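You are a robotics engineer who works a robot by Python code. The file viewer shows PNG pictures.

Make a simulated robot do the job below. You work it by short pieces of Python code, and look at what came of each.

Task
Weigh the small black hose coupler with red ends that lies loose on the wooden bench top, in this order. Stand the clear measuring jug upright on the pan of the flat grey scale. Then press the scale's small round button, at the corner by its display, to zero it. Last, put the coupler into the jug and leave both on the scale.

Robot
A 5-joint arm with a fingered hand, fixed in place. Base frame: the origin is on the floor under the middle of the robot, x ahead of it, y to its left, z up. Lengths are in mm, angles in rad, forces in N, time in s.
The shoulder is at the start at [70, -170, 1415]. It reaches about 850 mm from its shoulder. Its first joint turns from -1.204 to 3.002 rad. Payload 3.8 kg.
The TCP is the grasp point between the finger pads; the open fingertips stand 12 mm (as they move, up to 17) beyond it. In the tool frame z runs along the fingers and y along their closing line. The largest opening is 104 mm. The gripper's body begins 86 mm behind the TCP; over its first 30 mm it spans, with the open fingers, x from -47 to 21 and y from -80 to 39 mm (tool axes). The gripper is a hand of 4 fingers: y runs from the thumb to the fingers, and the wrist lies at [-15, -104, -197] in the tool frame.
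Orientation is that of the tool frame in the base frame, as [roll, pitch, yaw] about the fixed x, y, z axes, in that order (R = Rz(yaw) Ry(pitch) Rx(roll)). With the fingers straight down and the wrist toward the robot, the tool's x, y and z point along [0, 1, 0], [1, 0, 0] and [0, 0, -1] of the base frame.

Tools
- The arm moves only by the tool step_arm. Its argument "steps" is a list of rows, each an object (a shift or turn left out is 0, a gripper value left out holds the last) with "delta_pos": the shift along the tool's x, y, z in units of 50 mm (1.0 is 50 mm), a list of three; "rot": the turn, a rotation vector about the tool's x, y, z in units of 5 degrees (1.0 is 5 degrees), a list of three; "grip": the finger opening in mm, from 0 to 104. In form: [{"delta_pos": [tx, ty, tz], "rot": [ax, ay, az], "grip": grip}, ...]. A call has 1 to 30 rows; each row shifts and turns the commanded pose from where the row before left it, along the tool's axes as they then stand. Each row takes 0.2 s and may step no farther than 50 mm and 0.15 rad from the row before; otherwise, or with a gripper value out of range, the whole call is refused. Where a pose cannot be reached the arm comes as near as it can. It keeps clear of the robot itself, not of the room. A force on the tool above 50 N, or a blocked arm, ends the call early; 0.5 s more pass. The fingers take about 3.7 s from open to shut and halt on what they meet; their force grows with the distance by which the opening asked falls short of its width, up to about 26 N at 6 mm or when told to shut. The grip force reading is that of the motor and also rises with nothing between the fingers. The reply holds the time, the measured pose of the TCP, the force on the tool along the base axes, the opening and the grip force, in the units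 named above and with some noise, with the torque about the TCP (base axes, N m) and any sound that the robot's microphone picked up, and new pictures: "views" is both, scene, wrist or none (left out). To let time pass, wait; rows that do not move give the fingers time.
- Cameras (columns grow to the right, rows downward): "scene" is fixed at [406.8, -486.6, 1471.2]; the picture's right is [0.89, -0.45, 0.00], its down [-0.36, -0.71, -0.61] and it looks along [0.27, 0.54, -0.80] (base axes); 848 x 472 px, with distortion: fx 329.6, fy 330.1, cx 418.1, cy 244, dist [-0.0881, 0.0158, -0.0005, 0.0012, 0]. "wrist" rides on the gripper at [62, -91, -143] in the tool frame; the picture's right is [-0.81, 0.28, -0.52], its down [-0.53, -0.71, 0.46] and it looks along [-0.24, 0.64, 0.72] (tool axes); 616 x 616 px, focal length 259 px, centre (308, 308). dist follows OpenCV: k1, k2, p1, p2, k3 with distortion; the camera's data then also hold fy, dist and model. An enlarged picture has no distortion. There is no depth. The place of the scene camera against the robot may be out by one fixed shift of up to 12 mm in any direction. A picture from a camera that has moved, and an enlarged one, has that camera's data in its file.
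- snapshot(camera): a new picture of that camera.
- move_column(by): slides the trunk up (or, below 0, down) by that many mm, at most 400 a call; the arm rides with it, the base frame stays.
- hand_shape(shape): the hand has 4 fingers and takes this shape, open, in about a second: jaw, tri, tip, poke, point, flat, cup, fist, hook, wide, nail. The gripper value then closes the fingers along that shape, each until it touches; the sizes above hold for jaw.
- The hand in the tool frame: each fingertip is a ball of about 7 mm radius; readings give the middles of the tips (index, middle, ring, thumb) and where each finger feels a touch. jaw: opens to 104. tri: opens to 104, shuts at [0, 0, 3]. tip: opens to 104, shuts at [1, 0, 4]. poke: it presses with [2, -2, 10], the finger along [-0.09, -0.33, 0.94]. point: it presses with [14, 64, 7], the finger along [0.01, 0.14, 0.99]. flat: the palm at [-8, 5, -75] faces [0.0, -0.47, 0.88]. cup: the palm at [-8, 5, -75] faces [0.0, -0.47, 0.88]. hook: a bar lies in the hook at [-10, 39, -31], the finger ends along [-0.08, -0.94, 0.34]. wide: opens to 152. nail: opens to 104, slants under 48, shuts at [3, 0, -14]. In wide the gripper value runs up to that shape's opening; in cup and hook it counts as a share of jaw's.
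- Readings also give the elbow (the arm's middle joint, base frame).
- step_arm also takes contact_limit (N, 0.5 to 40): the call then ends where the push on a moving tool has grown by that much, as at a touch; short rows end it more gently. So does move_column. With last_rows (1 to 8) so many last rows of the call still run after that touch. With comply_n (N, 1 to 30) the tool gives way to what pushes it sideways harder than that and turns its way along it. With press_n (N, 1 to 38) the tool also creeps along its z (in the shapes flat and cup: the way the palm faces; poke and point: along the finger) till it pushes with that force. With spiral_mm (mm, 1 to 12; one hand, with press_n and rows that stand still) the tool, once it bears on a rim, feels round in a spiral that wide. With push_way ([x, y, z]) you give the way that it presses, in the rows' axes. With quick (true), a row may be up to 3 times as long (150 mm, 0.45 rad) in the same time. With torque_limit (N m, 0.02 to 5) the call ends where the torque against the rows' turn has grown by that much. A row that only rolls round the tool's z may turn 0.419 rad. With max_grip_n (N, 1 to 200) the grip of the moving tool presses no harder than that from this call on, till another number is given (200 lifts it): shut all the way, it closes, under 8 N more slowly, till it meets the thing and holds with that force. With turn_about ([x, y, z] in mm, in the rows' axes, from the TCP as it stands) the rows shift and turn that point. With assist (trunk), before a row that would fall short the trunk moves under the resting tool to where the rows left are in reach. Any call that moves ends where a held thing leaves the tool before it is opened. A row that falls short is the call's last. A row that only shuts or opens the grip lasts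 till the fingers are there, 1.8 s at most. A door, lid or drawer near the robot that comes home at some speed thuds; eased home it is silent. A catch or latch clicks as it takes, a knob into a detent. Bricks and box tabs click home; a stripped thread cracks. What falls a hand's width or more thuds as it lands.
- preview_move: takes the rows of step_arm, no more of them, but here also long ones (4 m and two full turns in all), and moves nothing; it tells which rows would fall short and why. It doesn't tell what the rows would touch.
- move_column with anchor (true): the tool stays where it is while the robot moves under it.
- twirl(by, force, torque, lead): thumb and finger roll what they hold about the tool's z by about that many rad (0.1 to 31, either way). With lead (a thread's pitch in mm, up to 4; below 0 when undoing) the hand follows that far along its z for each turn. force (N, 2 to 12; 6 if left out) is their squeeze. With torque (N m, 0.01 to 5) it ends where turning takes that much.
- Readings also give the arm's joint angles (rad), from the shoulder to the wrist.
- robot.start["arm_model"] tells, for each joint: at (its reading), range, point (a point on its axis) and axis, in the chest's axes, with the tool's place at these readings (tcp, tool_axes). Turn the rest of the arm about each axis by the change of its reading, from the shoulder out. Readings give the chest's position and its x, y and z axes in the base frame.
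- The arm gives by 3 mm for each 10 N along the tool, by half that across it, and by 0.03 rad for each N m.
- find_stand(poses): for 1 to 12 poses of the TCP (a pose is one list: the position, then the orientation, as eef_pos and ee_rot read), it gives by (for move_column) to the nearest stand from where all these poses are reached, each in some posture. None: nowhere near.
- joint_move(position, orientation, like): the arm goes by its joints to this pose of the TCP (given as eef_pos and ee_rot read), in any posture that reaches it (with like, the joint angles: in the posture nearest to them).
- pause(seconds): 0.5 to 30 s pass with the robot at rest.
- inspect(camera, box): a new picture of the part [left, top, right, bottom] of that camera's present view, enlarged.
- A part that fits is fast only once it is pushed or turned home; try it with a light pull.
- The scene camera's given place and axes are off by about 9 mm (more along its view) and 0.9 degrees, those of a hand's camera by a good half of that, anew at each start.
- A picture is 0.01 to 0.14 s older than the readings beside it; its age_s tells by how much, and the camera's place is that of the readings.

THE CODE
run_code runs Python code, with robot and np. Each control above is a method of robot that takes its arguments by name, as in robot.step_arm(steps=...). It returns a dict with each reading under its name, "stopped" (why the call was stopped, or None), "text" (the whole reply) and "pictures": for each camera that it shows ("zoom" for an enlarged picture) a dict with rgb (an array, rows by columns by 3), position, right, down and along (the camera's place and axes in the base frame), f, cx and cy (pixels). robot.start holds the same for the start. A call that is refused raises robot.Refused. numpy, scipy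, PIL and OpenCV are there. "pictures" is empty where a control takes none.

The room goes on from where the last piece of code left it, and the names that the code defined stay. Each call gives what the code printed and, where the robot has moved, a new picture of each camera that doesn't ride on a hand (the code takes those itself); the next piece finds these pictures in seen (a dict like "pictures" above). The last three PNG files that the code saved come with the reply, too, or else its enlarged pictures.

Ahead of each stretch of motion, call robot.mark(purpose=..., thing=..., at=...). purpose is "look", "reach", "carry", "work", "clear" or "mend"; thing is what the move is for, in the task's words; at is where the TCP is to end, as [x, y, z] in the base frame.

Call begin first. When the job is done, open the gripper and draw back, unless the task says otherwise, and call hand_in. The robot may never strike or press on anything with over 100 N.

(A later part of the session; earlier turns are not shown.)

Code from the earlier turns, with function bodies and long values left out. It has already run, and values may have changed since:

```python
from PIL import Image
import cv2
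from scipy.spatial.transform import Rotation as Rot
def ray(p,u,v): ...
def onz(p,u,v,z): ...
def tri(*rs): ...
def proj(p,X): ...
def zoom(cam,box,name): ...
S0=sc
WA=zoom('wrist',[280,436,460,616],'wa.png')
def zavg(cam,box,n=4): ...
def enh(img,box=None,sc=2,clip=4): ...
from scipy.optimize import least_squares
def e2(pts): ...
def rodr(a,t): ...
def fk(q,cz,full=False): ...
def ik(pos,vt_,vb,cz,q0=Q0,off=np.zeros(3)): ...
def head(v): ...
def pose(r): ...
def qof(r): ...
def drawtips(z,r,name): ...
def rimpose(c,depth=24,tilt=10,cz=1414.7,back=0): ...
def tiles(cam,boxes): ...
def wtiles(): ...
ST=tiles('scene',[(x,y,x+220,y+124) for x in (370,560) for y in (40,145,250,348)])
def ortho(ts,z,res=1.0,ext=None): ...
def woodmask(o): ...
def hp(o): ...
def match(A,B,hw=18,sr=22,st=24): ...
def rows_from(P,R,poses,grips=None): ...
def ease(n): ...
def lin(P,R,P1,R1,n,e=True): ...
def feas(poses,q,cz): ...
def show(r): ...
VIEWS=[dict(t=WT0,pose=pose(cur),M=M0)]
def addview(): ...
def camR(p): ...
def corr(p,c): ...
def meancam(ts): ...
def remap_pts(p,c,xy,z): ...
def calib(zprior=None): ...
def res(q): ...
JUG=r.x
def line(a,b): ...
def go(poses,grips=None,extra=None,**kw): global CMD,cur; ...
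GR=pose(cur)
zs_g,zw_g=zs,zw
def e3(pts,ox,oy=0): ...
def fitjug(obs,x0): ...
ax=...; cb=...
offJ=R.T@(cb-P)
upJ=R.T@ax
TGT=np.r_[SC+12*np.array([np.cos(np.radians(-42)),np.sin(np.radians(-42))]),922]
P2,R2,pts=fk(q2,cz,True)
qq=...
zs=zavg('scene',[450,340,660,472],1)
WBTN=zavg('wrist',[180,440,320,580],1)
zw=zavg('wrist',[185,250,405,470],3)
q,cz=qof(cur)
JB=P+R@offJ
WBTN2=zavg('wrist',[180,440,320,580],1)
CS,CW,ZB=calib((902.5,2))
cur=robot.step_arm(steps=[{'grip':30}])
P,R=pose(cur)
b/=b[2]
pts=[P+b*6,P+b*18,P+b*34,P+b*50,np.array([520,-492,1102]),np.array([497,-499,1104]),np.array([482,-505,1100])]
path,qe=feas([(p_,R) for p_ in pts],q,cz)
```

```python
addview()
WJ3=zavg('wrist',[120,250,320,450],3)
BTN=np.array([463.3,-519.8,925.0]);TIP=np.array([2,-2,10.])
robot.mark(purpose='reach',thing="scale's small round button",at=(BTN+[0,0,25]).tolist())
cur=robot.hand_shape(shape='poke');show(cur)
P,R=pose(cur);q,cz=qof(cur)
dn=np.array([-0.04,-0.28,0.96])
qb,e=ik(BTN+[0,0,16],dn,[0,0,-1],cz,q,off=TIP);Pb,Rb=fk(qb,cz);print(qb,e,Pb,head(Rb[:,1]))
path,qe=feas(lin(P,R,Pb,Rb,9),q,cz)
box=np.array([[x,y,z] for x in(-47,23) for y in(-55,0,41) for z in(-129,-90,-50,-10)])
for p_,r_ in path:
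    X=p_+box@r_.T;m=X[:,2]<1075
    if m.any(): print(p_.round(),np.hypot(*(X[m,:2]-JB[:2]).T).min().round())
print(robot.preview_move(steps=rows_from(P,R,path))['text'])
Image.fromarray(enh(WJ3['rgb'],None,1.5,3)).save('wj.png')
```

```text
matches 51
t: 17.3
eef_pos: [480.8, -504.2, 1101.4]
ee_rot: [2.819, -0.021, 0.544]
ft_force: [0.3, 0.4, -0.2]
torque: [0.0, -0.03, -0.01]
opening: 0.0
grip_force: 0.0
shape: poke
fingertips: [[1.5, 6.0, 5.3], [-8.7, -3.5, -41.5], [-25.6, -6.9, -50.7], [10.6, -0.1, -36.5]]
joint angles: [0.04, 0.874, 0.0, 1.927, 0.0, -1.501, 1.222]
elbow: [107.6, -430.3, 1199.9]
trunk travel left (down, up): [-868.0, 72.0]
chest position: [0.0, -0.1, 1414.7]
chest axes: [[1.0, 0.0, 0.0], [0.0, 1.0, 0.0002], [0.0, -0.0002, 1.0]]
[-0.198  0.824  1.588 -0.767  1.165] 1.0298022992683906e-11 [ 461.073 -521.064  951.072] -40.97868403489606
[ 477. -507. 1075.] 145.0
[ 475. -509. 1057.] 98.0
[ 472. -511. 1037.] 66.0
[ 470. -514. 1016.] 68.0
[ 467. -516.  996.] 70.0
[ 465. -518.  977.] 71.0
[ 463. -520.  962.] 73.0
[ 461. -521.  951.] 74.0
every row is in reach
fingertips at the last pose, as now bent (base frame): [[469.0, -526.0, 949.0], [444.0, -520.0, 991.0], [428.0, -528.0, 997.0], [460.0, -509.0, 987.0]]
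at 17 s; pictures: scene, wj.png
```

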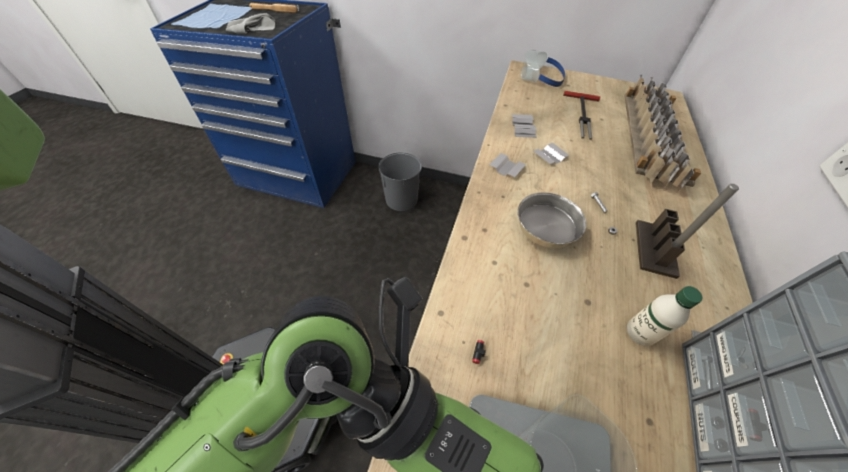

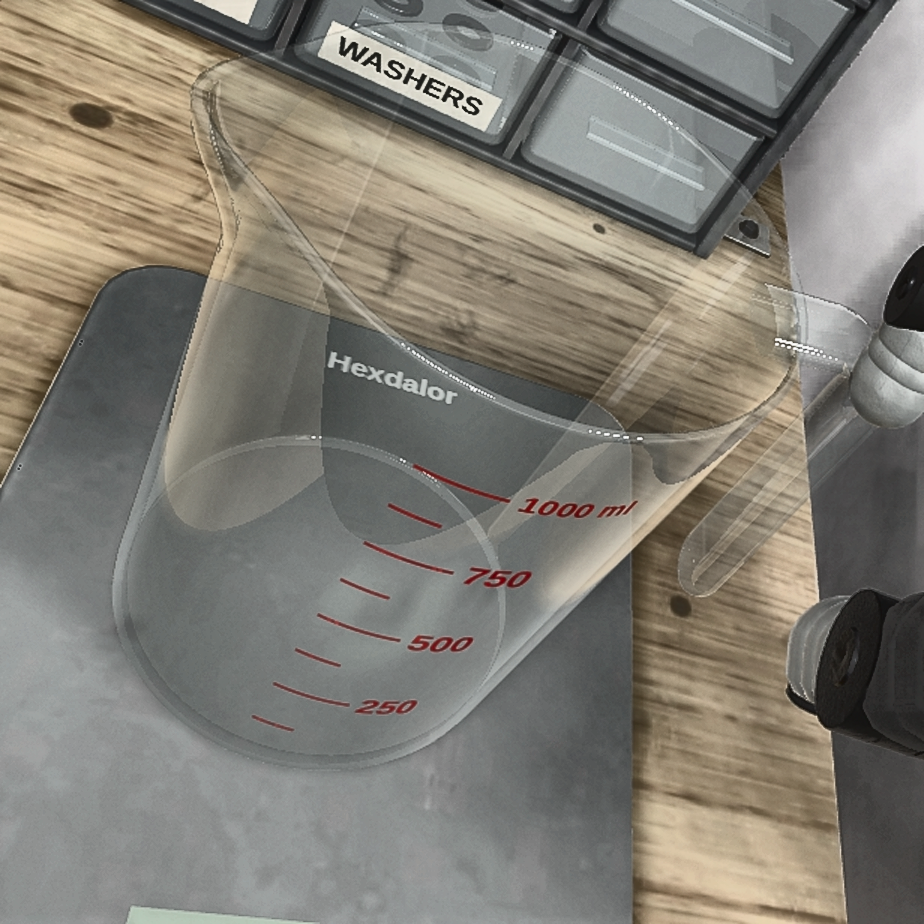

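```python
TIP=np.array([1.5,2.5,11.])
qb,e=ik(BTN+[0,0,15],dn,[0,0,-1],cz,q,off=TIP);Pb,Rb=fk(qb,cz)
ps=lin(P,R,Pb,Rb,9)
ps=[(p_+np.array([-14,6,0])*np.sin(np.pi*s)**.7,r_) for (p_,r_),s in zip(ps,np.minimum(ease(9),1))]
path,qe=feas(ps,q,cz)
robot.mark(purpose='reach',thing="scale's small round button",at=Pb.tolist())
go(path,extra=[{},{}])
Image.fromarray(robot.snapshot(camera='wrist')['pictures']['wrist']['rgb']).save('w.png')
zw=zavg('wrist',[230,300,370,440],1);drawtips(corr(zw,CW),cur,'t2.png')
P,R=pose(cur);print('tip',P+R@np.array(cur['fingertips'][0]),proj(corr(zw,CW),BTN))
```

```text
t: 19.6
eef_pos: [461.3, -520.3, 950.0]
ee_rot: [2.858, -0.036, 0.888]
ft_force: [0.4, 0.8, 0.1]
mean force: [0.35, 0.07, -0.21]
torque: [0.0, 0.03, 0.01]
opening: 0.0
grip_force: 0.1
shape: poke
fingertips: [[2.3, -0.3, 3.3], [-8.3, -4.0, -47.1], [-25.3, -6.6, -55.3], [6.2, -3.3, -41.7]]
joint angles: [-0.202, 0.82, 0.0, 1.585, 0.0, -0.747, 1.148]
elbow: [52.2, -418.3, 1183.0]
joints allow a turn about the tool's z of: [0.0, 0.0]
trunk travel left (down, up): [-868.0, 72.0]
chest position: [0.0, -0.2, 1414.7]
chest axes: [[1.0, 0.0, 0.0], [0.0, 1.0, 0.0003], [0.0, -0.0003, 1.0]]
err [ 3.44  -2.504  0.208] [-0.003  0.003  0.003] None
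tip [ 463.317 -518.827  946.833] [[280.913 326.119]]
at 20 s; pictures: scene, w.png, t2.png
```

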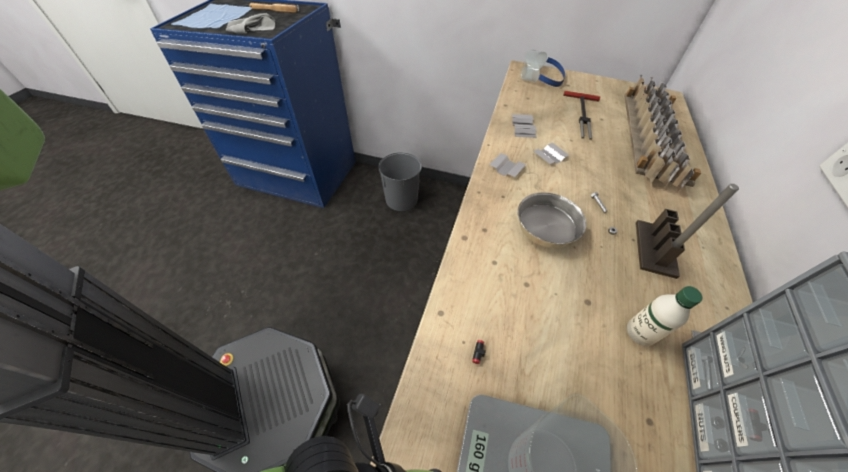

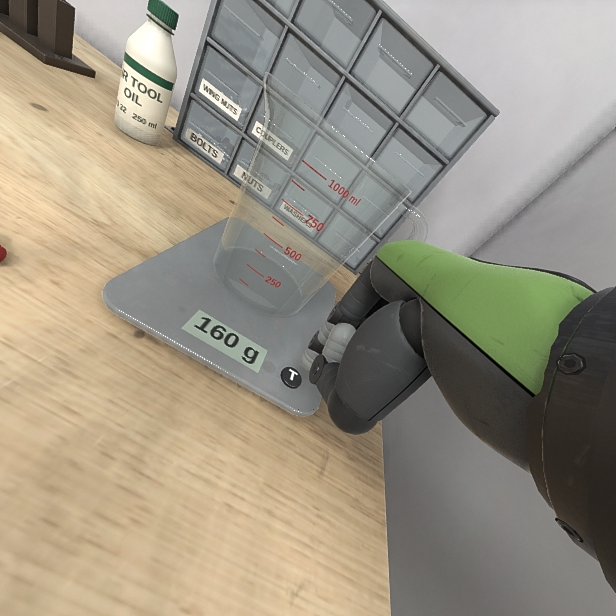

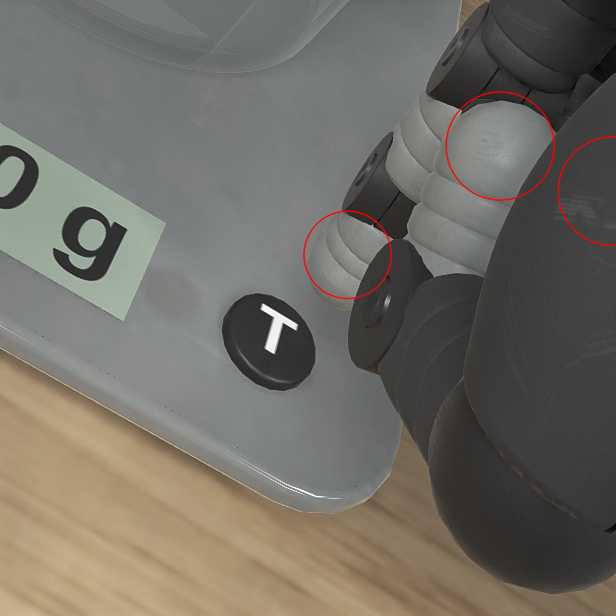

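```python
P,R=pose(cur);q,cz=qof(cur)
ds=(5,9,12,14,15.5,17,18.5,20,21.5,23)
path,qe=feas([(P+[0,0,-d],R) for d in ds],q,cz)
up=(path[-1][1].T@np.array([0,0,1.]))
robot.mark(purpose='work',thing="scale's small round button",at=(P+[0,0,-16]).tolist())
go(path,extra=[{'delta_pos':(up*8/50).tolist()},{'delta_pos':(up*14/50).tolist()}],contact_limit=5,last_rows=2)
Image.fromarray(robot.snapshot(camera='wrist')['pictures']['wrist']['rgb']).save('w.png')
```

```text
t: 23.7
eef_pos: [459.0, -518.3, 949.9]
ee_rot: [2.846, -0.039, 0.918]
ft_force: [0.2, -0.3, -0.3]
torque: [0.0, -0.03, 0.02]
opening: 0.0
grip_force: 0.0
shape: poke
fingertips: [[2.3, -0.3, 3.3], [-8.3, -4.0, -47.1], [-25.3, -6.6, -55.3], [6.2, -3.3, -41.7]]
joint angles: [-0.223, 0.836, 0.0, 1.587, 0.0, -0.707, 1.154]
elbow: [48.7, -417.7, 1190.0]
joints allow a turn about the tool's z of: [0.0, 0.0]
trunk travel left (down, up): [-868.0, 72.0]
chest position: [0.0, -0.2, 1414.7]
chest axes: [[1.0, 0.0, 0.0], [0.0, 1.0, 0.0003], [0.0, -0.0003, 1.0]]
heard: click
err [-2.3  2.  22.9] [-0.005 -0.011 -0.007] None
at 24 s; pictures: scene, w.png
```

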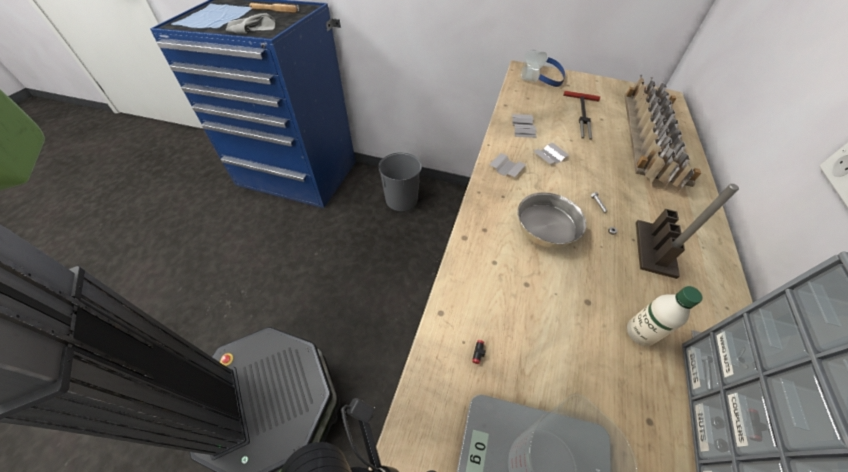

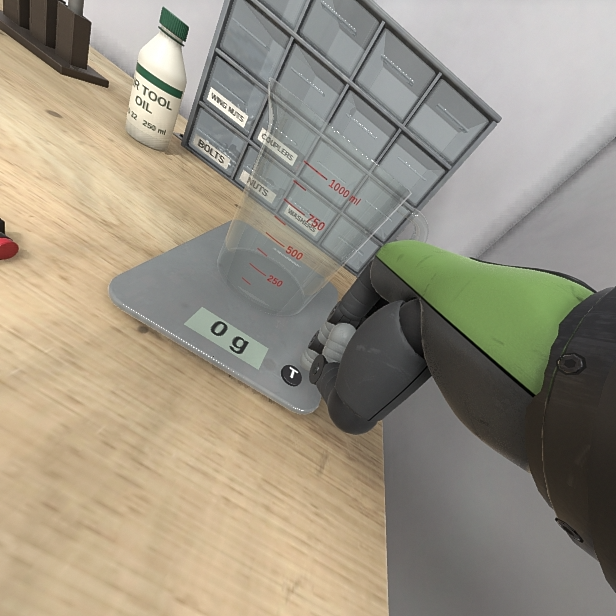

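```python
SCp=zavg('scene',[445,325,515,380],2);Image.fromarray(SCp['rgb']).save('c1.png')
ext=(540,640,-400,-300)
o1=ortho([corr(SCp,CS)],909,.2,ext);o2=ortho([corr(t,CW) for t in VIEWS[1]['t']],909,.2,ext);o3=ortho([corr(t,CW) for t in VIEWS[2]['t']],909,.2,ext)
Image.fromarray(np.hstack([o1,o2,o3])).save('c2.png')
def e4(pts): return [((u+.5)/1.5-.5,(v+.5)/1.5-.5) for u,v in pts]
WJ3c=corr(WJ3,CW)
rim3=e4([(320,272),(400,352),(490,403),(600,439),(680,441),(750,420),(797,370),(804,310),(770,230),(680,126),(620,85),(520,42)])
base3=e4([(112,600),(128,665),(180,725),(250,762),(330,770),(400,755),(440,733)])
def res(x): return [np.hypot(*(onz(WJ3c,u,v,922+x[2])[:2]-x[:2]))-JUG[3] for u,v in rim3]+[np.hypot(*(onz(WJ3c,u,v,924)[:2]-x[:2]))-JUG[2] for u,v in base3]
r=least_squares(res,[575,-543,143]);print(r.x,np.round(r.fun,1));JC=r.x
```

```text
[ 575.347 -538.095  141.844] [-1.9 -0.7 -0.8 -0.3 -0.6 -0.7 -0.3 -0.2 -1.4  0.1  0.  -1.3 -1.1  0.2
  0.8  1.3  0.7  0.2 -0.2]
at 24 s; pictures: c1.png, c2.png
```

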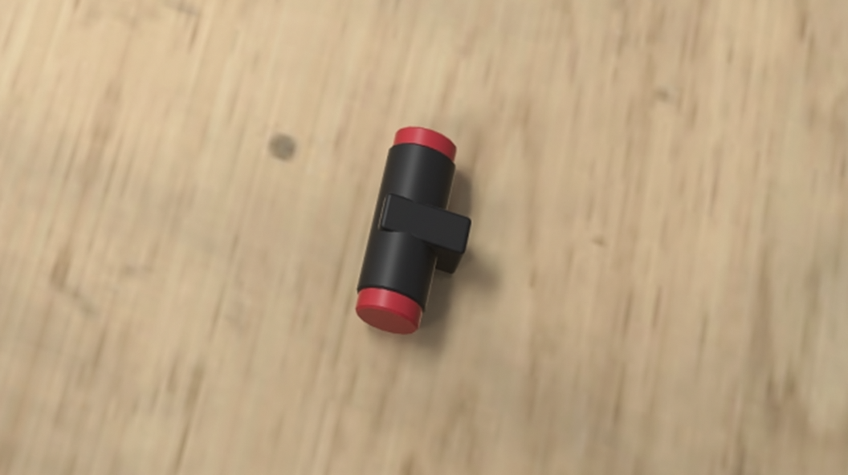

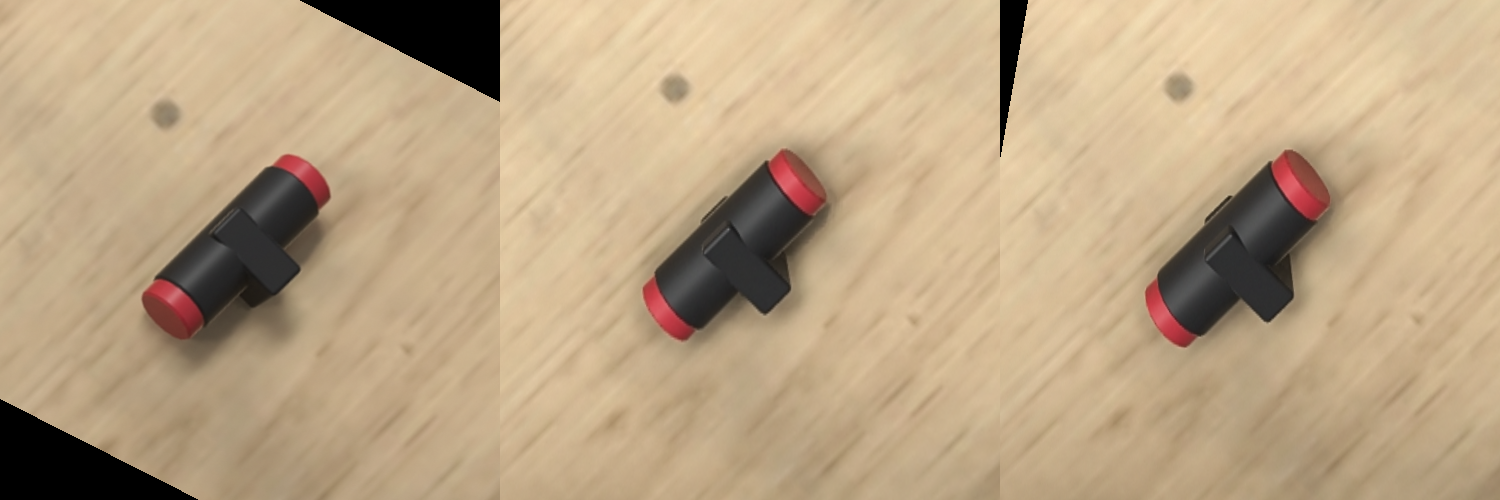

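```python
ZT=902.
CP=np.array([587,-349.3,ZT+6.8]);cy=np.array([np.cos(np.radians(-45)),np.sin(np.radians(-45)),0])
P,R=pose(cur);q,cz=qof(cur)
OFFC=np.array([-2.3,-1.8,5.5])
for h in (-31,-36,-40,-45):
    qc,e=ik(CP,[0,1,0],[np.cos(np.radians(h)),np.sin(np.radians(h)),0],cz,[.36,.32,1.19,-.98,.5],off=OFFC);Pc,Rc=fk(qc,cz);print(h,qc,round(e,2),Pc,Rc[2],np.degrees(np.arcsin(Rc[2,0])))
h=-39
qc,e=ik(CP,[0,1,0],[np.cos(np.radians(h)),np.sin(np.radians(h)),0.02],cz,[.36,.32,1.19,-.98,.5],off=OFFC);Pc,Rc=fk(qc,cz)
def bez(cp,s):
    cp=[np.array(c,float) for c in cp]
    while len(cp)>1: cp=[a+(b-a)*s for a,b in zip(cp,cp[1:])]
    return cp[0]
n=10
ps=[(bez([P,[445,-470,1010],[520,-350,1010],Pc+[0,0,60]],s),r_) for (p_,r_),s in zip(lin(P,R,Pc,Rc,n),ease(n))]
path,qe=feas(ps,q,cz)
for p_,r_ in path:
    X=p_+box@r_.T;m=X[:,2]<1080;print(p_.round(),np.hypot(*(X[m,:2]-JC[:2]).T).min().round())
print(robot.preview_move(steps=rows_from(P,R,path))['text'])
```

```text
-31 [ 0.35   0.315  1.27  -1.054  0.523] 0.0 [ 589.697 -348.307  914.325] [ 0.011  0.    -1.   ] 0.6246018047448638
-36 [ 0.34   0.321  1.279 -1.052  0.634] 0.0 [ 589.572 -348.822  914.451] [ 0.072 -0.    -0.997] 4.126483424991883
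-40 [ 0.327  0.326  1.29  -1.045  0.726] 0.0 [ 589.406 -349.233  914.544] [ 0.125  0.    -0.992] 7.152218553034685
-45 [ 0.305  0.333  1.307 -1.027  0.848] 0.0 [ 589.1   -349.746  914.646] [ 0.197  0.    -0.98 ] 11.375963736061244
[ 457. -508.  961.] 79.0
[ 458. -492.  973.] 83.0
[ 464. -470.  985.] 89.0
[ 476. -444.  994.] 99.0
[ 493. -416.  998.] 110.0
[ 514. -390.  998.] 109.0
[ 536. -370.  994.] 114.0
[ 558. -357.  988.] 119.0
[ 576. -351.  981.] 120.0
[ 589. -349.  975.] 120.0
every row is in reach
fingertips at the last pose, as now bent (base frame): [[590.0, -348.0, 971.0], [576.0, -357.0, 1019.0], [562.0, -368.0, 1026.0], [587.0, -346.0, 1015.0]]
at 24 s; pictures: scene
```

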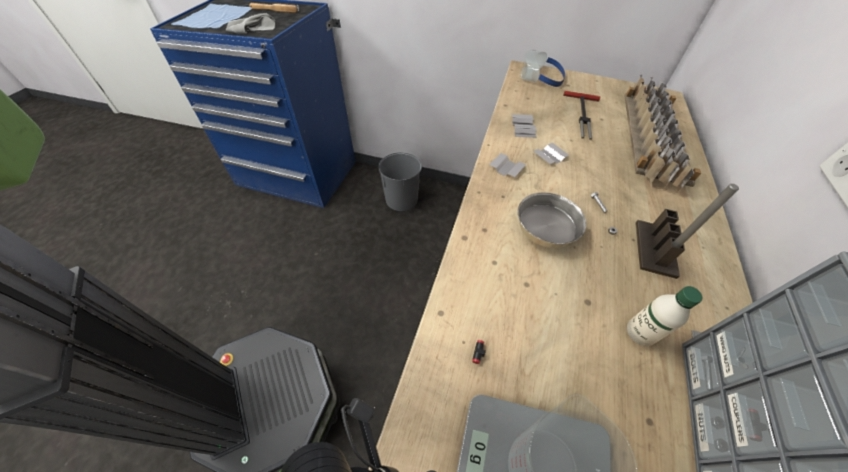

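```python
HB=[330,250,560,420]
BG=zavg('scene',HB,3)
h=-37
qc,e=ik(CP,[0,1,0],[np.cos(np.radians(h)),np.sin(np.radians(h)),0.02],cz,[.36,.32,1.19,-.98,.5],off=OFFC);Pc,Rc=fk(qc,cz)
ps=[(bez([P,[445,-470,1010],[520,-350,1010],Pc+[0,0,60]],s),r_) for (p_,r_),s in zip(lin(P,R,Pc,Rc,n),ease(n))]
path,qe=feas(ps,q,cz)
robot.mark(purpose='reach',thing='small black hose coupler',at=Pc.tolist())
go(path)
cur=robot.hand_shape(shape='jaw');show(cur)
addview()
zw=zavg('wrist',[170,260,400,490],1);drawtips(corr(zw,CW),cur,'t2.png');print(proj(corr(zw,CW),[[573.6,-362.6,909],[600.4,-336,909]]))
zs=zavg('scene',HB,1);drawtips(corr(zs,CS),cur,'t1.png')
```

```text
t: 26.7
eef_pos: [588.1, -350.9, 973.7]
ee_rot: [3.124, -0.093, 0.876]
ft_force: [0.6, 0.1, -0.1]
torque: [0.03, -0.01, 0.0]
opening: 0.0
grip_force: 0.0
shape: poke
fingertips: [[2.3, -0.3, 3.3], [-8.3, -4.0, -47.1], [-25.3, -6.6, -55.3], [6.2, -3.3, -41.7]]
joint angles: [0.335, 0.354, 0.0, 1.478, 0.0, -1.244, 0.709]
elbow: [206.7, -287.2, 1126.0]
joints allow a turn about the tool's z of: [0.0, 0.0]
trunk travel left (down, up): [-868.0, 72.0]
chest position: [0.0, -0.1, 1414.7]
chest axes: [[1.0, 0.0, 0.0], [0.0, 1.0, 0.0002], [0.0, -0.0002, 1.0]]
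err [-1.292 -1.974 -0.837] [-0.004  0.007  0.002] None
t: 27.6
eef_pos: [588.4, -351.1, 973.5]
ee_rot: [3.124, -0.093, 0.876]
ft_force: [0.1, 0.4, 0.1]
torque: [0.02, 0.02, -0.04]
opening: 93.0
grip_force: 0.0
shape: jaw
fingertips: [[5.6, 57.5, 3.1], [-10.6, 53.5, 3.8], [-26.6, 53.7, 1.5], [0.0, -56.3, 2.3]]
joint angles: [0.337, 0.354, 0.0, 1.477, 0.0, -1.243, 0.709]
elbow: [206.7, -287.2, 1126.0]
trunk travel left (down, up): [-868.0, 72.0]
chest position: [0.1, -0.1, 1414.7]
chest axes: [[1.0, 0.0, -0.0001], [0.0, 1.0, 0.0002], [0.0001, -0.0002, 1.0]]
matches 216
[[337.303 374.631]
 [239.607 314.729]]
at 29 s; pictures: scene, t2.png, t1.png
```

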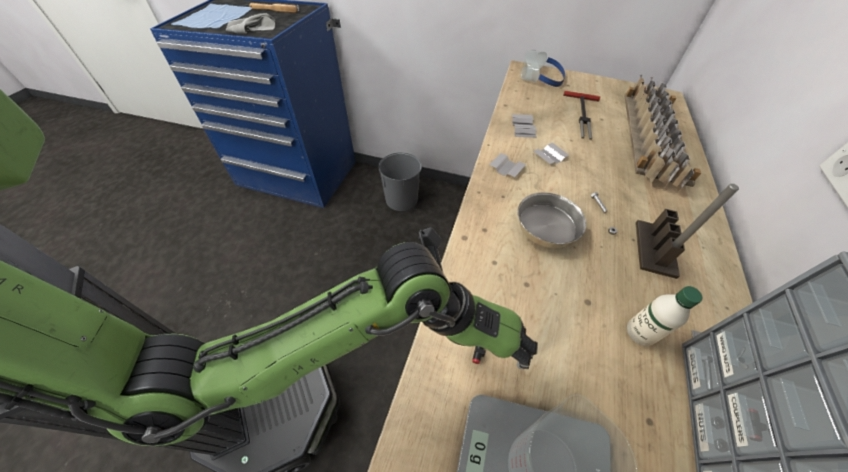

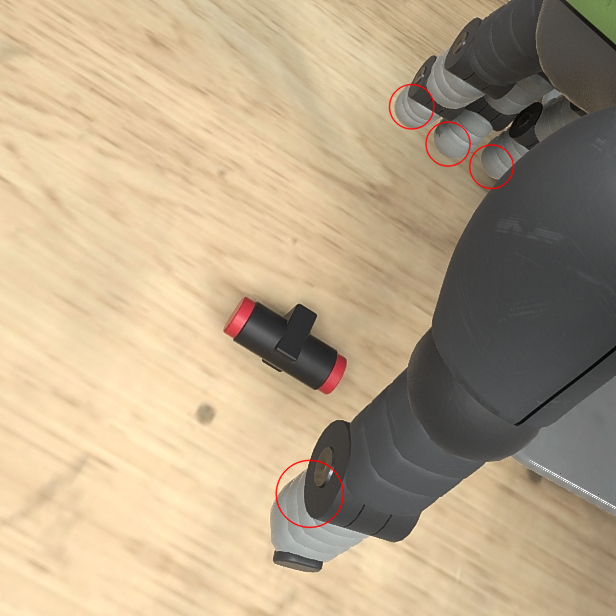

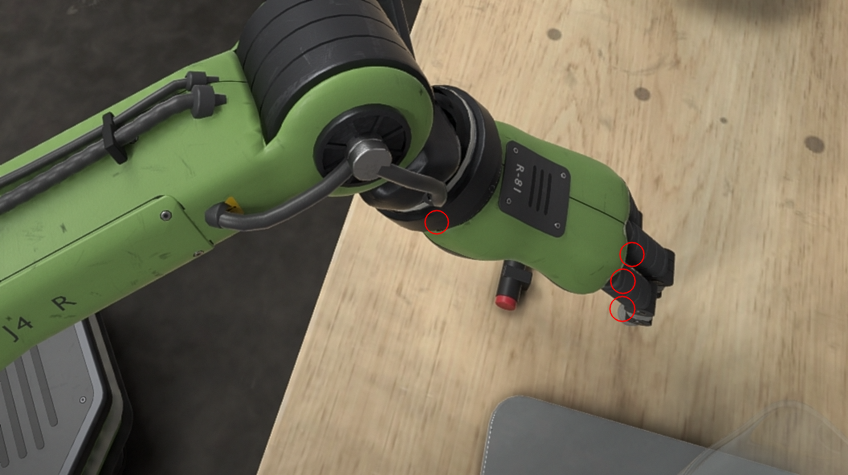

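```python
HV=[(zs,pose(cur))]
P,R=pose(cur);q,cz=qof(cur)
path,qe=feas(lin(P,R,Pc+[0.3,0.5,1.0],Rc,12),q,cz)
robot.mark(purpose='reach',thing='small black hose coupler',at=Pc.tolist())
go(path,34,contact_limit=3)
zw=zavg('wrist',[230,280,380,430],1);drawtips(corr(zw,CW),cur,'t2.png');print(proj(corr(zw,CW),[[573.6,-362.6,909],[600.4,-336,909]]))
zs=zavg('scene',[420,300,530,390],1);drawtips(corr(zs,CS),cur,'t1.png')
P,R=pose(cur);print(P+np.array(cur['fingertips'])@R.T, R.T@(CP-P))
```

```text
t: 31.8
eef_pos: [590.8, -346.9, 915.6]
ee_rot: [3.129, -0.105, 0.926]
ft_force: [-0.1, -0.7, 0.2]
torque: [0.0, -0.04, 0.03]
opening: 32.7
grip_force: 0.1
shape: jaw
fingertips: [[5.7, 23.2, 3.6], [-11.2, 23.7, 3.9], [-26.7, 25.4, 0.1], [0.2, -25.0, 3.0]]
joint angles: [0.325, 0.321, 0.0, 1.299, 0.0, -1.035, 0.67]
elbow: [202.0, -275.2, 1115.5]
joints allow a turn about the tool's z of: [0.0, 0.0]
trunk travel left (down, up): [-868.0, 72.0]
chest position: [0.2, 0.0, 1414.7]
chest axes: [[1.0, 0.0, -0.0001], [0.0, 1.0, 0.0002], [0.0001, -0.0002, 1.0]]
err [1.108 1.526 0.063] [ 0.008  0.003 -0.001] None
[[430.82  416.265]
 [256.181 295.244]]
[[ 612.992 -356.063  912.908]
 [ 603.312 -369.773  910.845]
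 [ 595.127 -383.406  913.02 ]
 [ 571.18  -331.461  912.325]] [-4.892 -1.674  6.302]
at 32 s; pictures: scene, t2.png, t1.png
```

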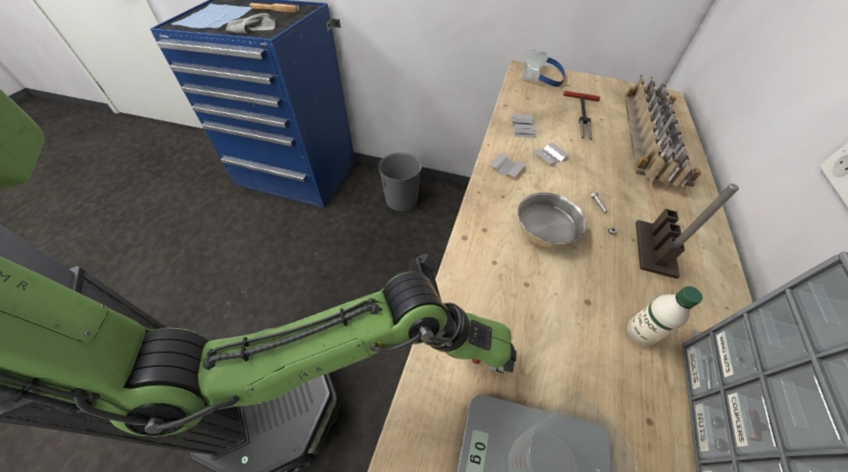

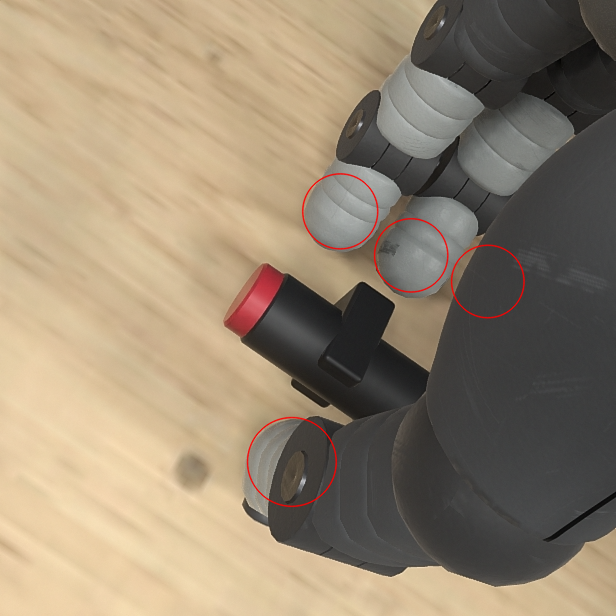

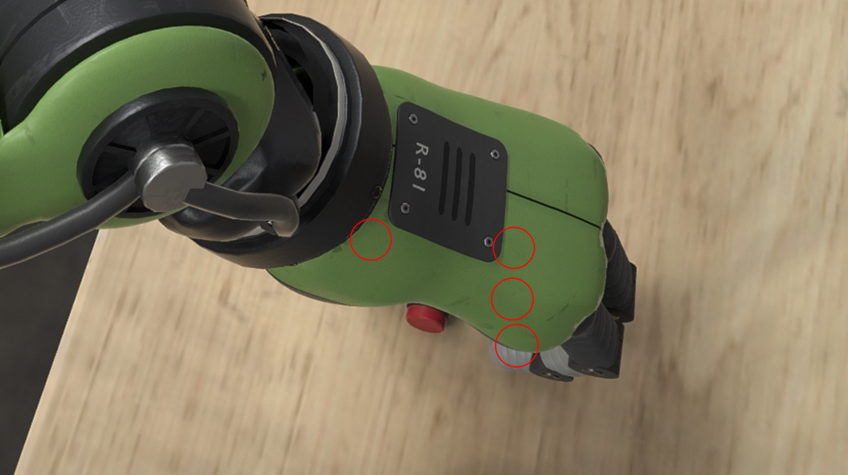

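```python
d=R.T@np.array([-1.4,-1.8,-2.0])
cur=robot.step_arm(steps=[{'delta_pos':(d/50).tolist(),'grip':26},{'grip':0},{},{},{}],max_grip_n=9);show(cur)
zw=zavg('wrist',[230,280,380,430],1);drawtips(corr(zw,CW),cur,'t2.png')
P,R=pose(cur);print(P+np.array(cur['fingertips'])@R.T, R.T@(CP-P))
```

```text
t: 33.8
eef_pos: [589.7, -348.6, 913.9]
ee_rot: [3.125, -0.101, 0.923]
ft_force: [-0.3, 0.6, 0.1]
mean force: [-0.05, 0.04, -0.11]
torque: [0.0, 0.0, 0.02]
opening: 12.9
grip_force: 8.6
shape: jaw
fingertips: [[7.1, 12.5, 4.0], [-11.0, 12.3, 3.7], [-27.6, 6.8, -0.3], [1.5, -13.5, 2.6]]
touch: [[3.4, 9.6, 3.8], [-6.5, 10.3, 4.5], -, [-1.9, -8.4, 4.0]]
joint angles: [0.319, 0.323, 0.0, 1.297, 0.0, -1.028, 0.672]
elbow: [198.2, -277.1, 1120.7]
joints allow a turn about the tool's z of: [0.0, 0.0]
trunk travel left (down, up): [-868.0, 72.0]
chest position: [0.1, -0.1, 1414.7]
chest axes: [[1.0, 0.0, -0.0001], [0.0, 1.0, 0.0002], [0.0001, -0.0002, 1.0]]
[[ 604.212 -350.244  910.843]
 [ 593.165 -364.504  909.313]
 [ 578.523 -374.629  911.528]
 [ 580.043 -339.064  911.242]] [-2.691 -1.811  4.824]
at 34 s; pictures: scene, t2.png
```

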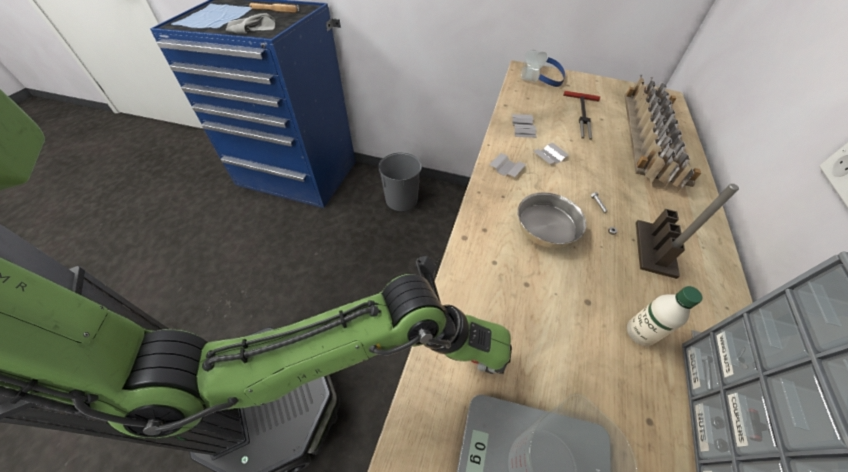

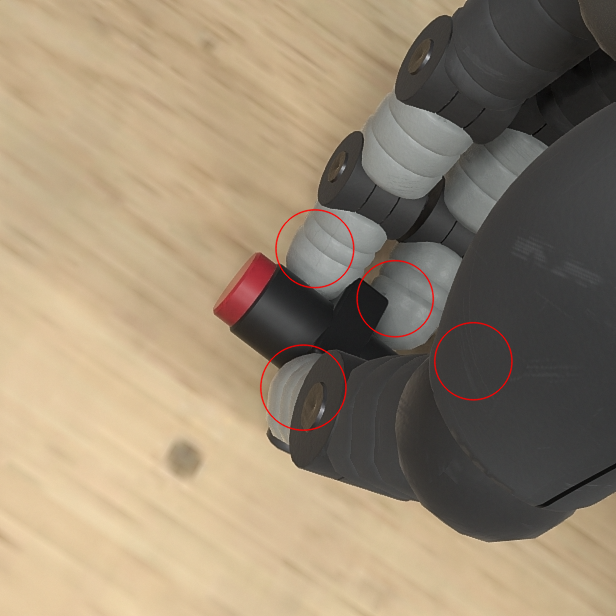

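```python
HV.append((zavg('scene',[400,270,560,400],1),pose(cur)))
P,R=pose(cur);q,cz=qof(cur)
qm,e=ik(np.array([586,-400,1112.]),[0,0,1],[0,0,-1],cz,q);Pm,Rm=fk(qm,cz)
n=10
ps=[(bez([P,P+[0,0,90],[588,-360,1085],Pm],s),r_) for (p_,r_),s in zip(lin(P,R,Pm,Rm,n),ease(n))]
path,qe=feas(ps,q,cz)
robot.mark(purpose='carry',thing='small black hose coupler',at=[575,-538,960])
go(path)
zw=zavg('wrist',[230,280,380,430],1);drawtips(corr(zw,CW),cur,'t2.png')
zs=zavg('scene',[400,230,600,400],1);HV.append((zs,pose(cur)));drawtips(corr(zs,CS),cur,'t1.png')
WH=robot.snapshot(camera='wrist')['pictures']['wrist'];Image.fromarray(WH['rgb']).save('w.png')
```

```text
t: 36.4
eef_pos: [585.0, -401.9, 1112.1]
ee_rot: [-3.14, 0.005, 0.729]
ft_force: [-0.7, -0.1, 0.4]
torque: [0.01, -0.01, 0.0]
opening: 12.9
grip_force: 8.7
shape: jaw
fingertips: [[6.7, 12.2, 4.2], [-11.0, 12.3, 3.7], [-27.6, 6.8, -0.3], [1.5, -13.5, 2.6]]
touch: [[2.9, 10.2, 4.5], [-5.7, 10.0, 4.4], -, [-1.2, -8.8, 3.8]]
joint angles: [0.557, 0.469, 0.0, 1.606, 0.0, -1.691, 0.684]
elbow: [255.2, -323.5, 1171.7]
joints allow a turn about the tool's z of: [0.0, 0.0]
trunk travel left (down, up): [-868.0, 72.0]
chest position: [-0.1, -0.1, 1414.7]
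chest axes: [[1.0, 0.0, 0.0], [0.0, 1.0, 0.0002], [0.0, -0.0002, 1.0]]
err [-1.  -1.9  0.1] [-0.002  0.005  0.006] None
at 36 s; pictures: scene, t2.png, t1.png, w.png
```

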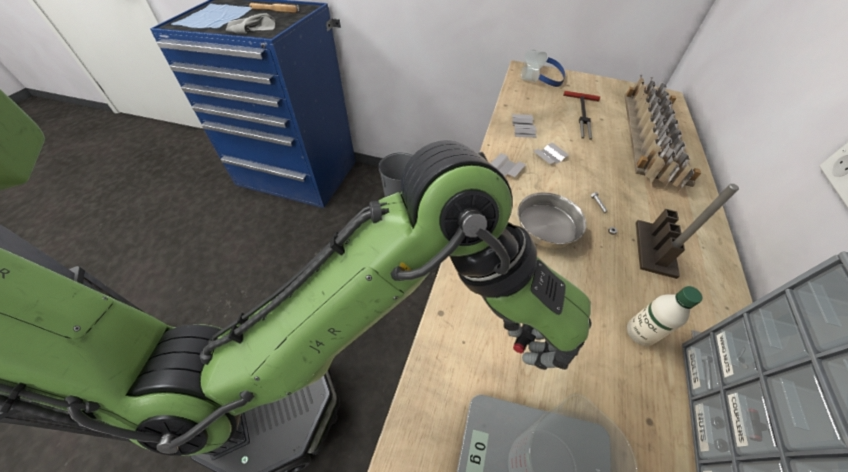

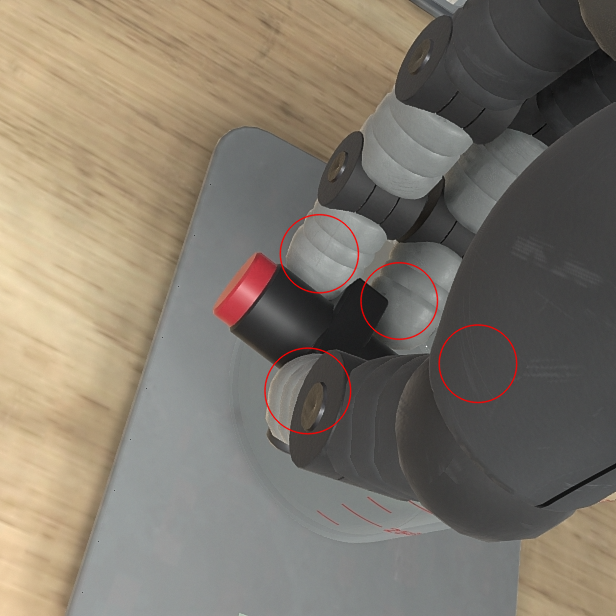

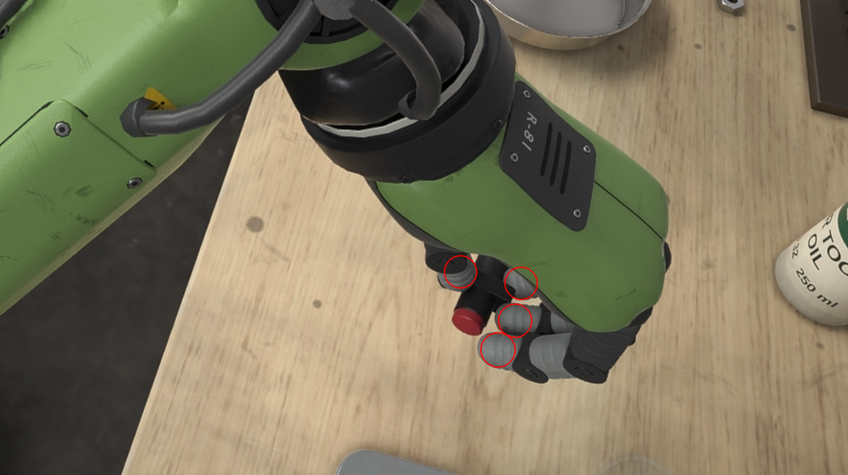

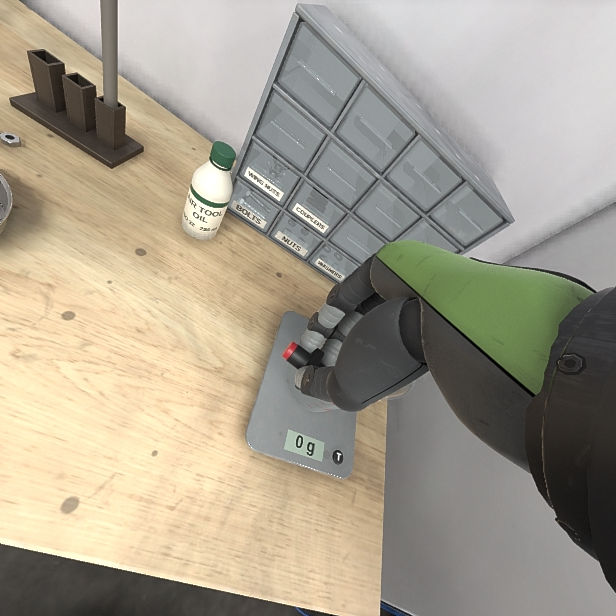

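```python
gx,gy,gz=np.arange(-70,45,2.),np.arange(-150,80,2.),np.arange(-190,18,2.)
G=np.stack(np.meshgrid(gx,gy,gz,indexing='ij'),-1).reshape(-1,3);occ=np.ones(len(G),bool)
def carve(zc,PR,bgm,sel=None):
    global occ
    X=PR[0]+G@PR[1].T;uv=np.round(proj(zc,X)).astype(int);h,w=bgm.shape
    ok=(uv[:,0]>=0)&(uv[:,0]<w)&(uv[:,1]>=0)&(uv[:,1]<h)&((X-zc['position'])@zc['along']>5)
    c=np.zeros(len(G),bool);c[ok]=bgm[uv[ok,1],uv[ok,0]]
    if sel is not None: c&=sel
    occ&=~c
def wm(im):
    f=cv2.GaussianBlur(im,(0,0),1).astype(int);m=(f[...,0]-f[...,2]>18)&(f[...,0]>f[...,1]+3)&(f[...,0]>85)&(f[...,0]<f[...,1]*1.45)
    m=cv2.morphologyEx(m.astype(np.uint8),cv2.MORPH_OPEN,np.ones((7,7),np.uint8));return cv2.erode(m,np.ones((3,3),np.uint8))>0
palm=G[:,2]<-68
carve(corr(HV[0][0],CS),HV[0][1],wm(HV[0][0]['rgb']),palm)
for z_,pr in HV[1:]: carve(corr(z_,CS),pr,wm(z_['rgb']))
carve(corr(zs_g,CS),GR,wm(zs_g['rgb']),palm)
im=ST[0]['rgb'];m=wm(im)|(cv2.erode((im.min(2)>125).astype(np.uint8),np.ones((3,3),np.uint8))>0)
m=cv2.morphologyEx(m.astype(np.uint8),cv2.MORPH_OPEN,np.ones((15,15),np.uint8))>0
carve(corr(ST[0],CS),VIEWS[0]['pose'],m,palm)
m=cv2.morphologyEx((S0['rgb'].min(2)>135).astype(np.uint8),cv2.MORPH_OPEN,np.ones((7,7),np.uint8))>0
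S0c=corr(S0,CS);carve(S0c,VIEWS[0]['pose'],m|((S0['rgb'][...,2].astype(int)-S0['rgb'][...,0])>30),palm)
mw=np.ones((616,616),np.uint8);cv2.fillPoly(mw,[np.array([(283,355),(290,342),(302,341),(308,320),(326,300),(330,288),(350,272),(376,256),(385,243),(405,239),(440,247),(480,262),(540,268),(596,288),(616,284),(616,597),(580,552),(545,502),(526,470),(480,442),(445,407),(428,376),(400,392),(360,412),(345,413),(332,403),(300,394),(293,380),(294,368)])],0)
carve(corr(WH,CW),pose(cur),mw>0)
occ&=~((G[:,2]>-116)&((G[:,0]<-49)|(G[:,0]>25)))
from scipy import ndimage as ni
O3=occ.reshape(len(gx),len(gy),len(gz));lab,nl=ni.label(O3);O3=lab==np.argmax(np.bincount(lab.ravel())[1:])+1
for k in range(len(gz)-1,0,-5):
    s_=O3[:,:,k]
    if s_.any(): print(gz[k],gx[s_.any(1)][[0,-1]],gy[s_.any(0)][[0,-1]])
tl=[]
for zz in (-10,-30,-50,-70,-80,-90,-100,-110,-120,-130,-140,-150):
    t=cv2.resize((O3[:,:,np.argmin(abs(gz-zz))]*200+30).astype(np.uint8),None,fx=3,fy=3,interpolation=0);t[0]=t[:,0]=120;cv2.putText(t,str(zz),(5,20),0,.6,255);tl.append(t)
Image.fromarray(np.vstack([np.hstack(tl[i:i+3]) for i in range(0,12,3)])).save('h.png')
Image.fromarray(ST[0]['rgb']).save('h2.png')
```

```text
16.0 [-48.  24.] [-150.   56.]
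6.0 [-48.  24.] [-150.   54.]
-4.0 [-48.  24.] [-150.   54.]
-14.0 [-48.  24.] [-150.   52.]
-24.0 [-48.  24.] [-150.   50.]
-34.0 [-48.  24.] [-150.   48.]
-44.0 [-48.  24.] [-150.   46.]
-54.0 [-48.  24.] [-150.   44.]
-64.0 [-48.  24.] [-150.   42.]
-74.0 [-48.  24.] [-150.   40.]
-84.0 [-48.  24.] [-150.   38.]
-94.0 [-48.  24.] [-150.   32.]
-104.0 [-48.  24.] [-150.   18.]
-114.0 [-48.  24.] [-150.    6.]
-124.0 [-70.  44.] [-150.   -6.]
-134.0 [-70.  44.] [-150.  -20.]
-144.0 [-70.  44.] [-150.  -26.]
-154.0 [-70.  44.] [-150.  -30.]
-164.0 [-70.  44.] [-150.  -38.]
-174.0 [-70.  44.] [-150.    0.]
-184.0 [-70.  44.] [-150.    0.]
at 36 s; pictures: h.png, h2.png
```

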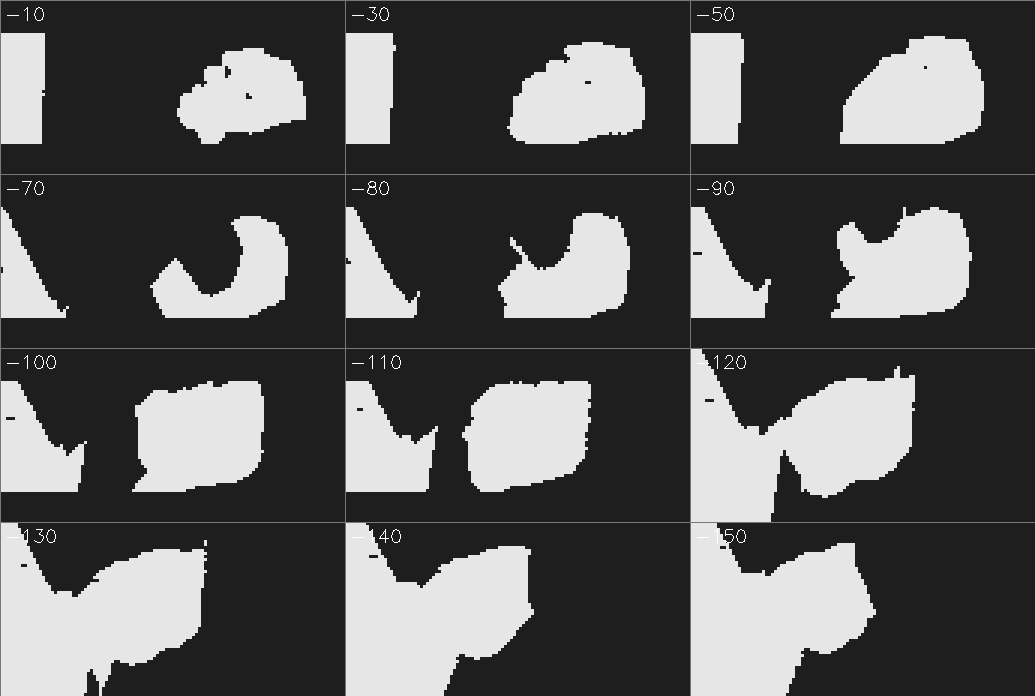

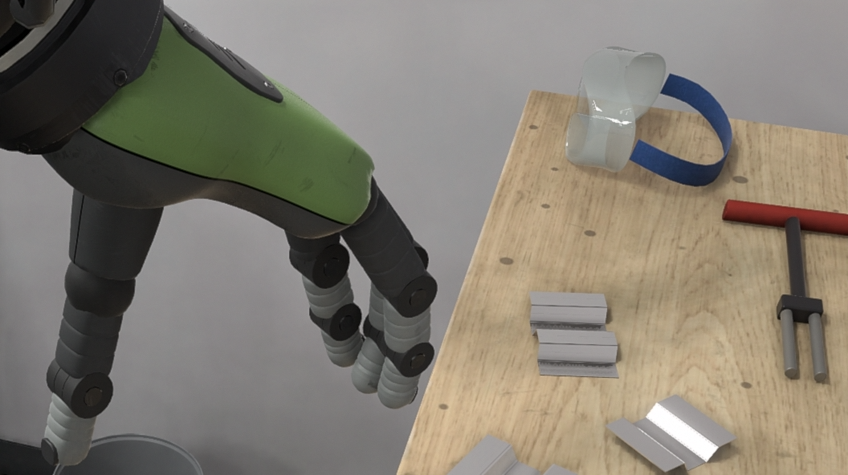

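```python
from scipy.optimize import minimize
o=O3.ravel().copy()
o&=~((G[:,2]>-117)&(G[:,1]<-82));o&=G[:,1]>-92;o&=G[:,2]>-160;o&=G[:,2]<=12
o&=G[:,1]<24+(12-G[:,2])*0.9;o&=(G[:,1]>-24-(12-G[:,2])*0.7)|(G[:,2]<-60)
O=o.reshape(O3.shape);H=G[(O&~ni.binary_erosion(O)).ravel()]
H=H.copy();wgt=np.clip((H[:,2]+70)/70,0,1);H[:,1]+=np.sign(H[:,1])*5*wgt
axr=np.array([0,.602,.799]);e1=np.array([1.,0,0]);e2_=np.cross(axr,e1);th=np.linspace(0,2*np.pi,60)
def ring(d,r): return np.array([-15,-104,-197])+axr*d+r*(np.outer(np.cos(th),e1)+np.outer(np.sin(th),e2_))
FL=np.vstack([ring(d,39) for d in (62,70,78,86)])
ims=[]
for z_,pr in ((ST[0],VIEWS[0]['pose']),HV[-1]):
    im=z_['rgb'].copy()
    for uv in proj(corr(z_,CS),pr[0]+np.vstack([ring(86,39),ring(62,39)])@pr[1].T): cv2.circle(im,(int(uv[0]),int(uv[1])),1,(255,0,0),-1)
    ims.append(im)
Image.fromarray(np.vstack(ims)).save('h.png')
HH=np.vstack([H,FL])
def clear(X):
    r=np.hypot(X[:,0],X[:,1]);z=X[:,2];ri=48.5+(58-48.5)*np.clip(z/143,0,1)
    return np.where(z<143,ri-r,np.where(r<58,np.hypot(58-r,z-143),np.hypot(np.maximum(r-61,0),z-143))).min()
def Rj(a,b): return Rot.from_euler('xy',[a,b],degrees=True).as_matrix()@np.array([[0,1,0],[1,0,0],[0,0,-1.]])
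sol={};x=np.array([0,10,0,-15.])
for hgt in (110,90,70,60,50,40,35,30,25,20,16):
    f=lambda x:-clear(HH@Rj(x[2],x[3]).T+[x[0],x[1],hgt])+0.004*x[2]**2
    best=min((minimize(f,x+np.random.randn(4)*3,method='Nelder-Mead',options=dict(xatol=.1,fatol=.02)) for _ in range(4)),key=lambda r:r.fun);x=best.x;sol[hgt]=x;print(hgt,x,-best.fun)
```

```text
110 [-2.459  1.198 -2.866 -1.202] 4.212315043468557
90 [-15.866   0.484  -8.453  22.956] 4.49325024132538
70 [-14.102   1.099  -8.396  22.685] 1.8813162351999126
60 [-12.797   0.659  -6.962  20.244] 1.25412201475088
50 [-12.255   1.133  -5.488  18.899] 0.4983928529375798
40 [-9.5    6.643 -2.752 18.065] 0.03776554903596992
35 [-9.811  3.932 -6.241 19.201] -0.34507603722868885
30 [-9.229  5.242 -4.275 18.151] -0.5748041313171768
25 [-9.266  5.485 -1.902 16.538] -0.9867777209027273
20 [-9.588  4.511 -4.242 17.998] -1.2082783380701971
16 [-9.144  5.392 -2.991 17.264] -1.4663570901268643
at 36 s; pictures: h.png
```

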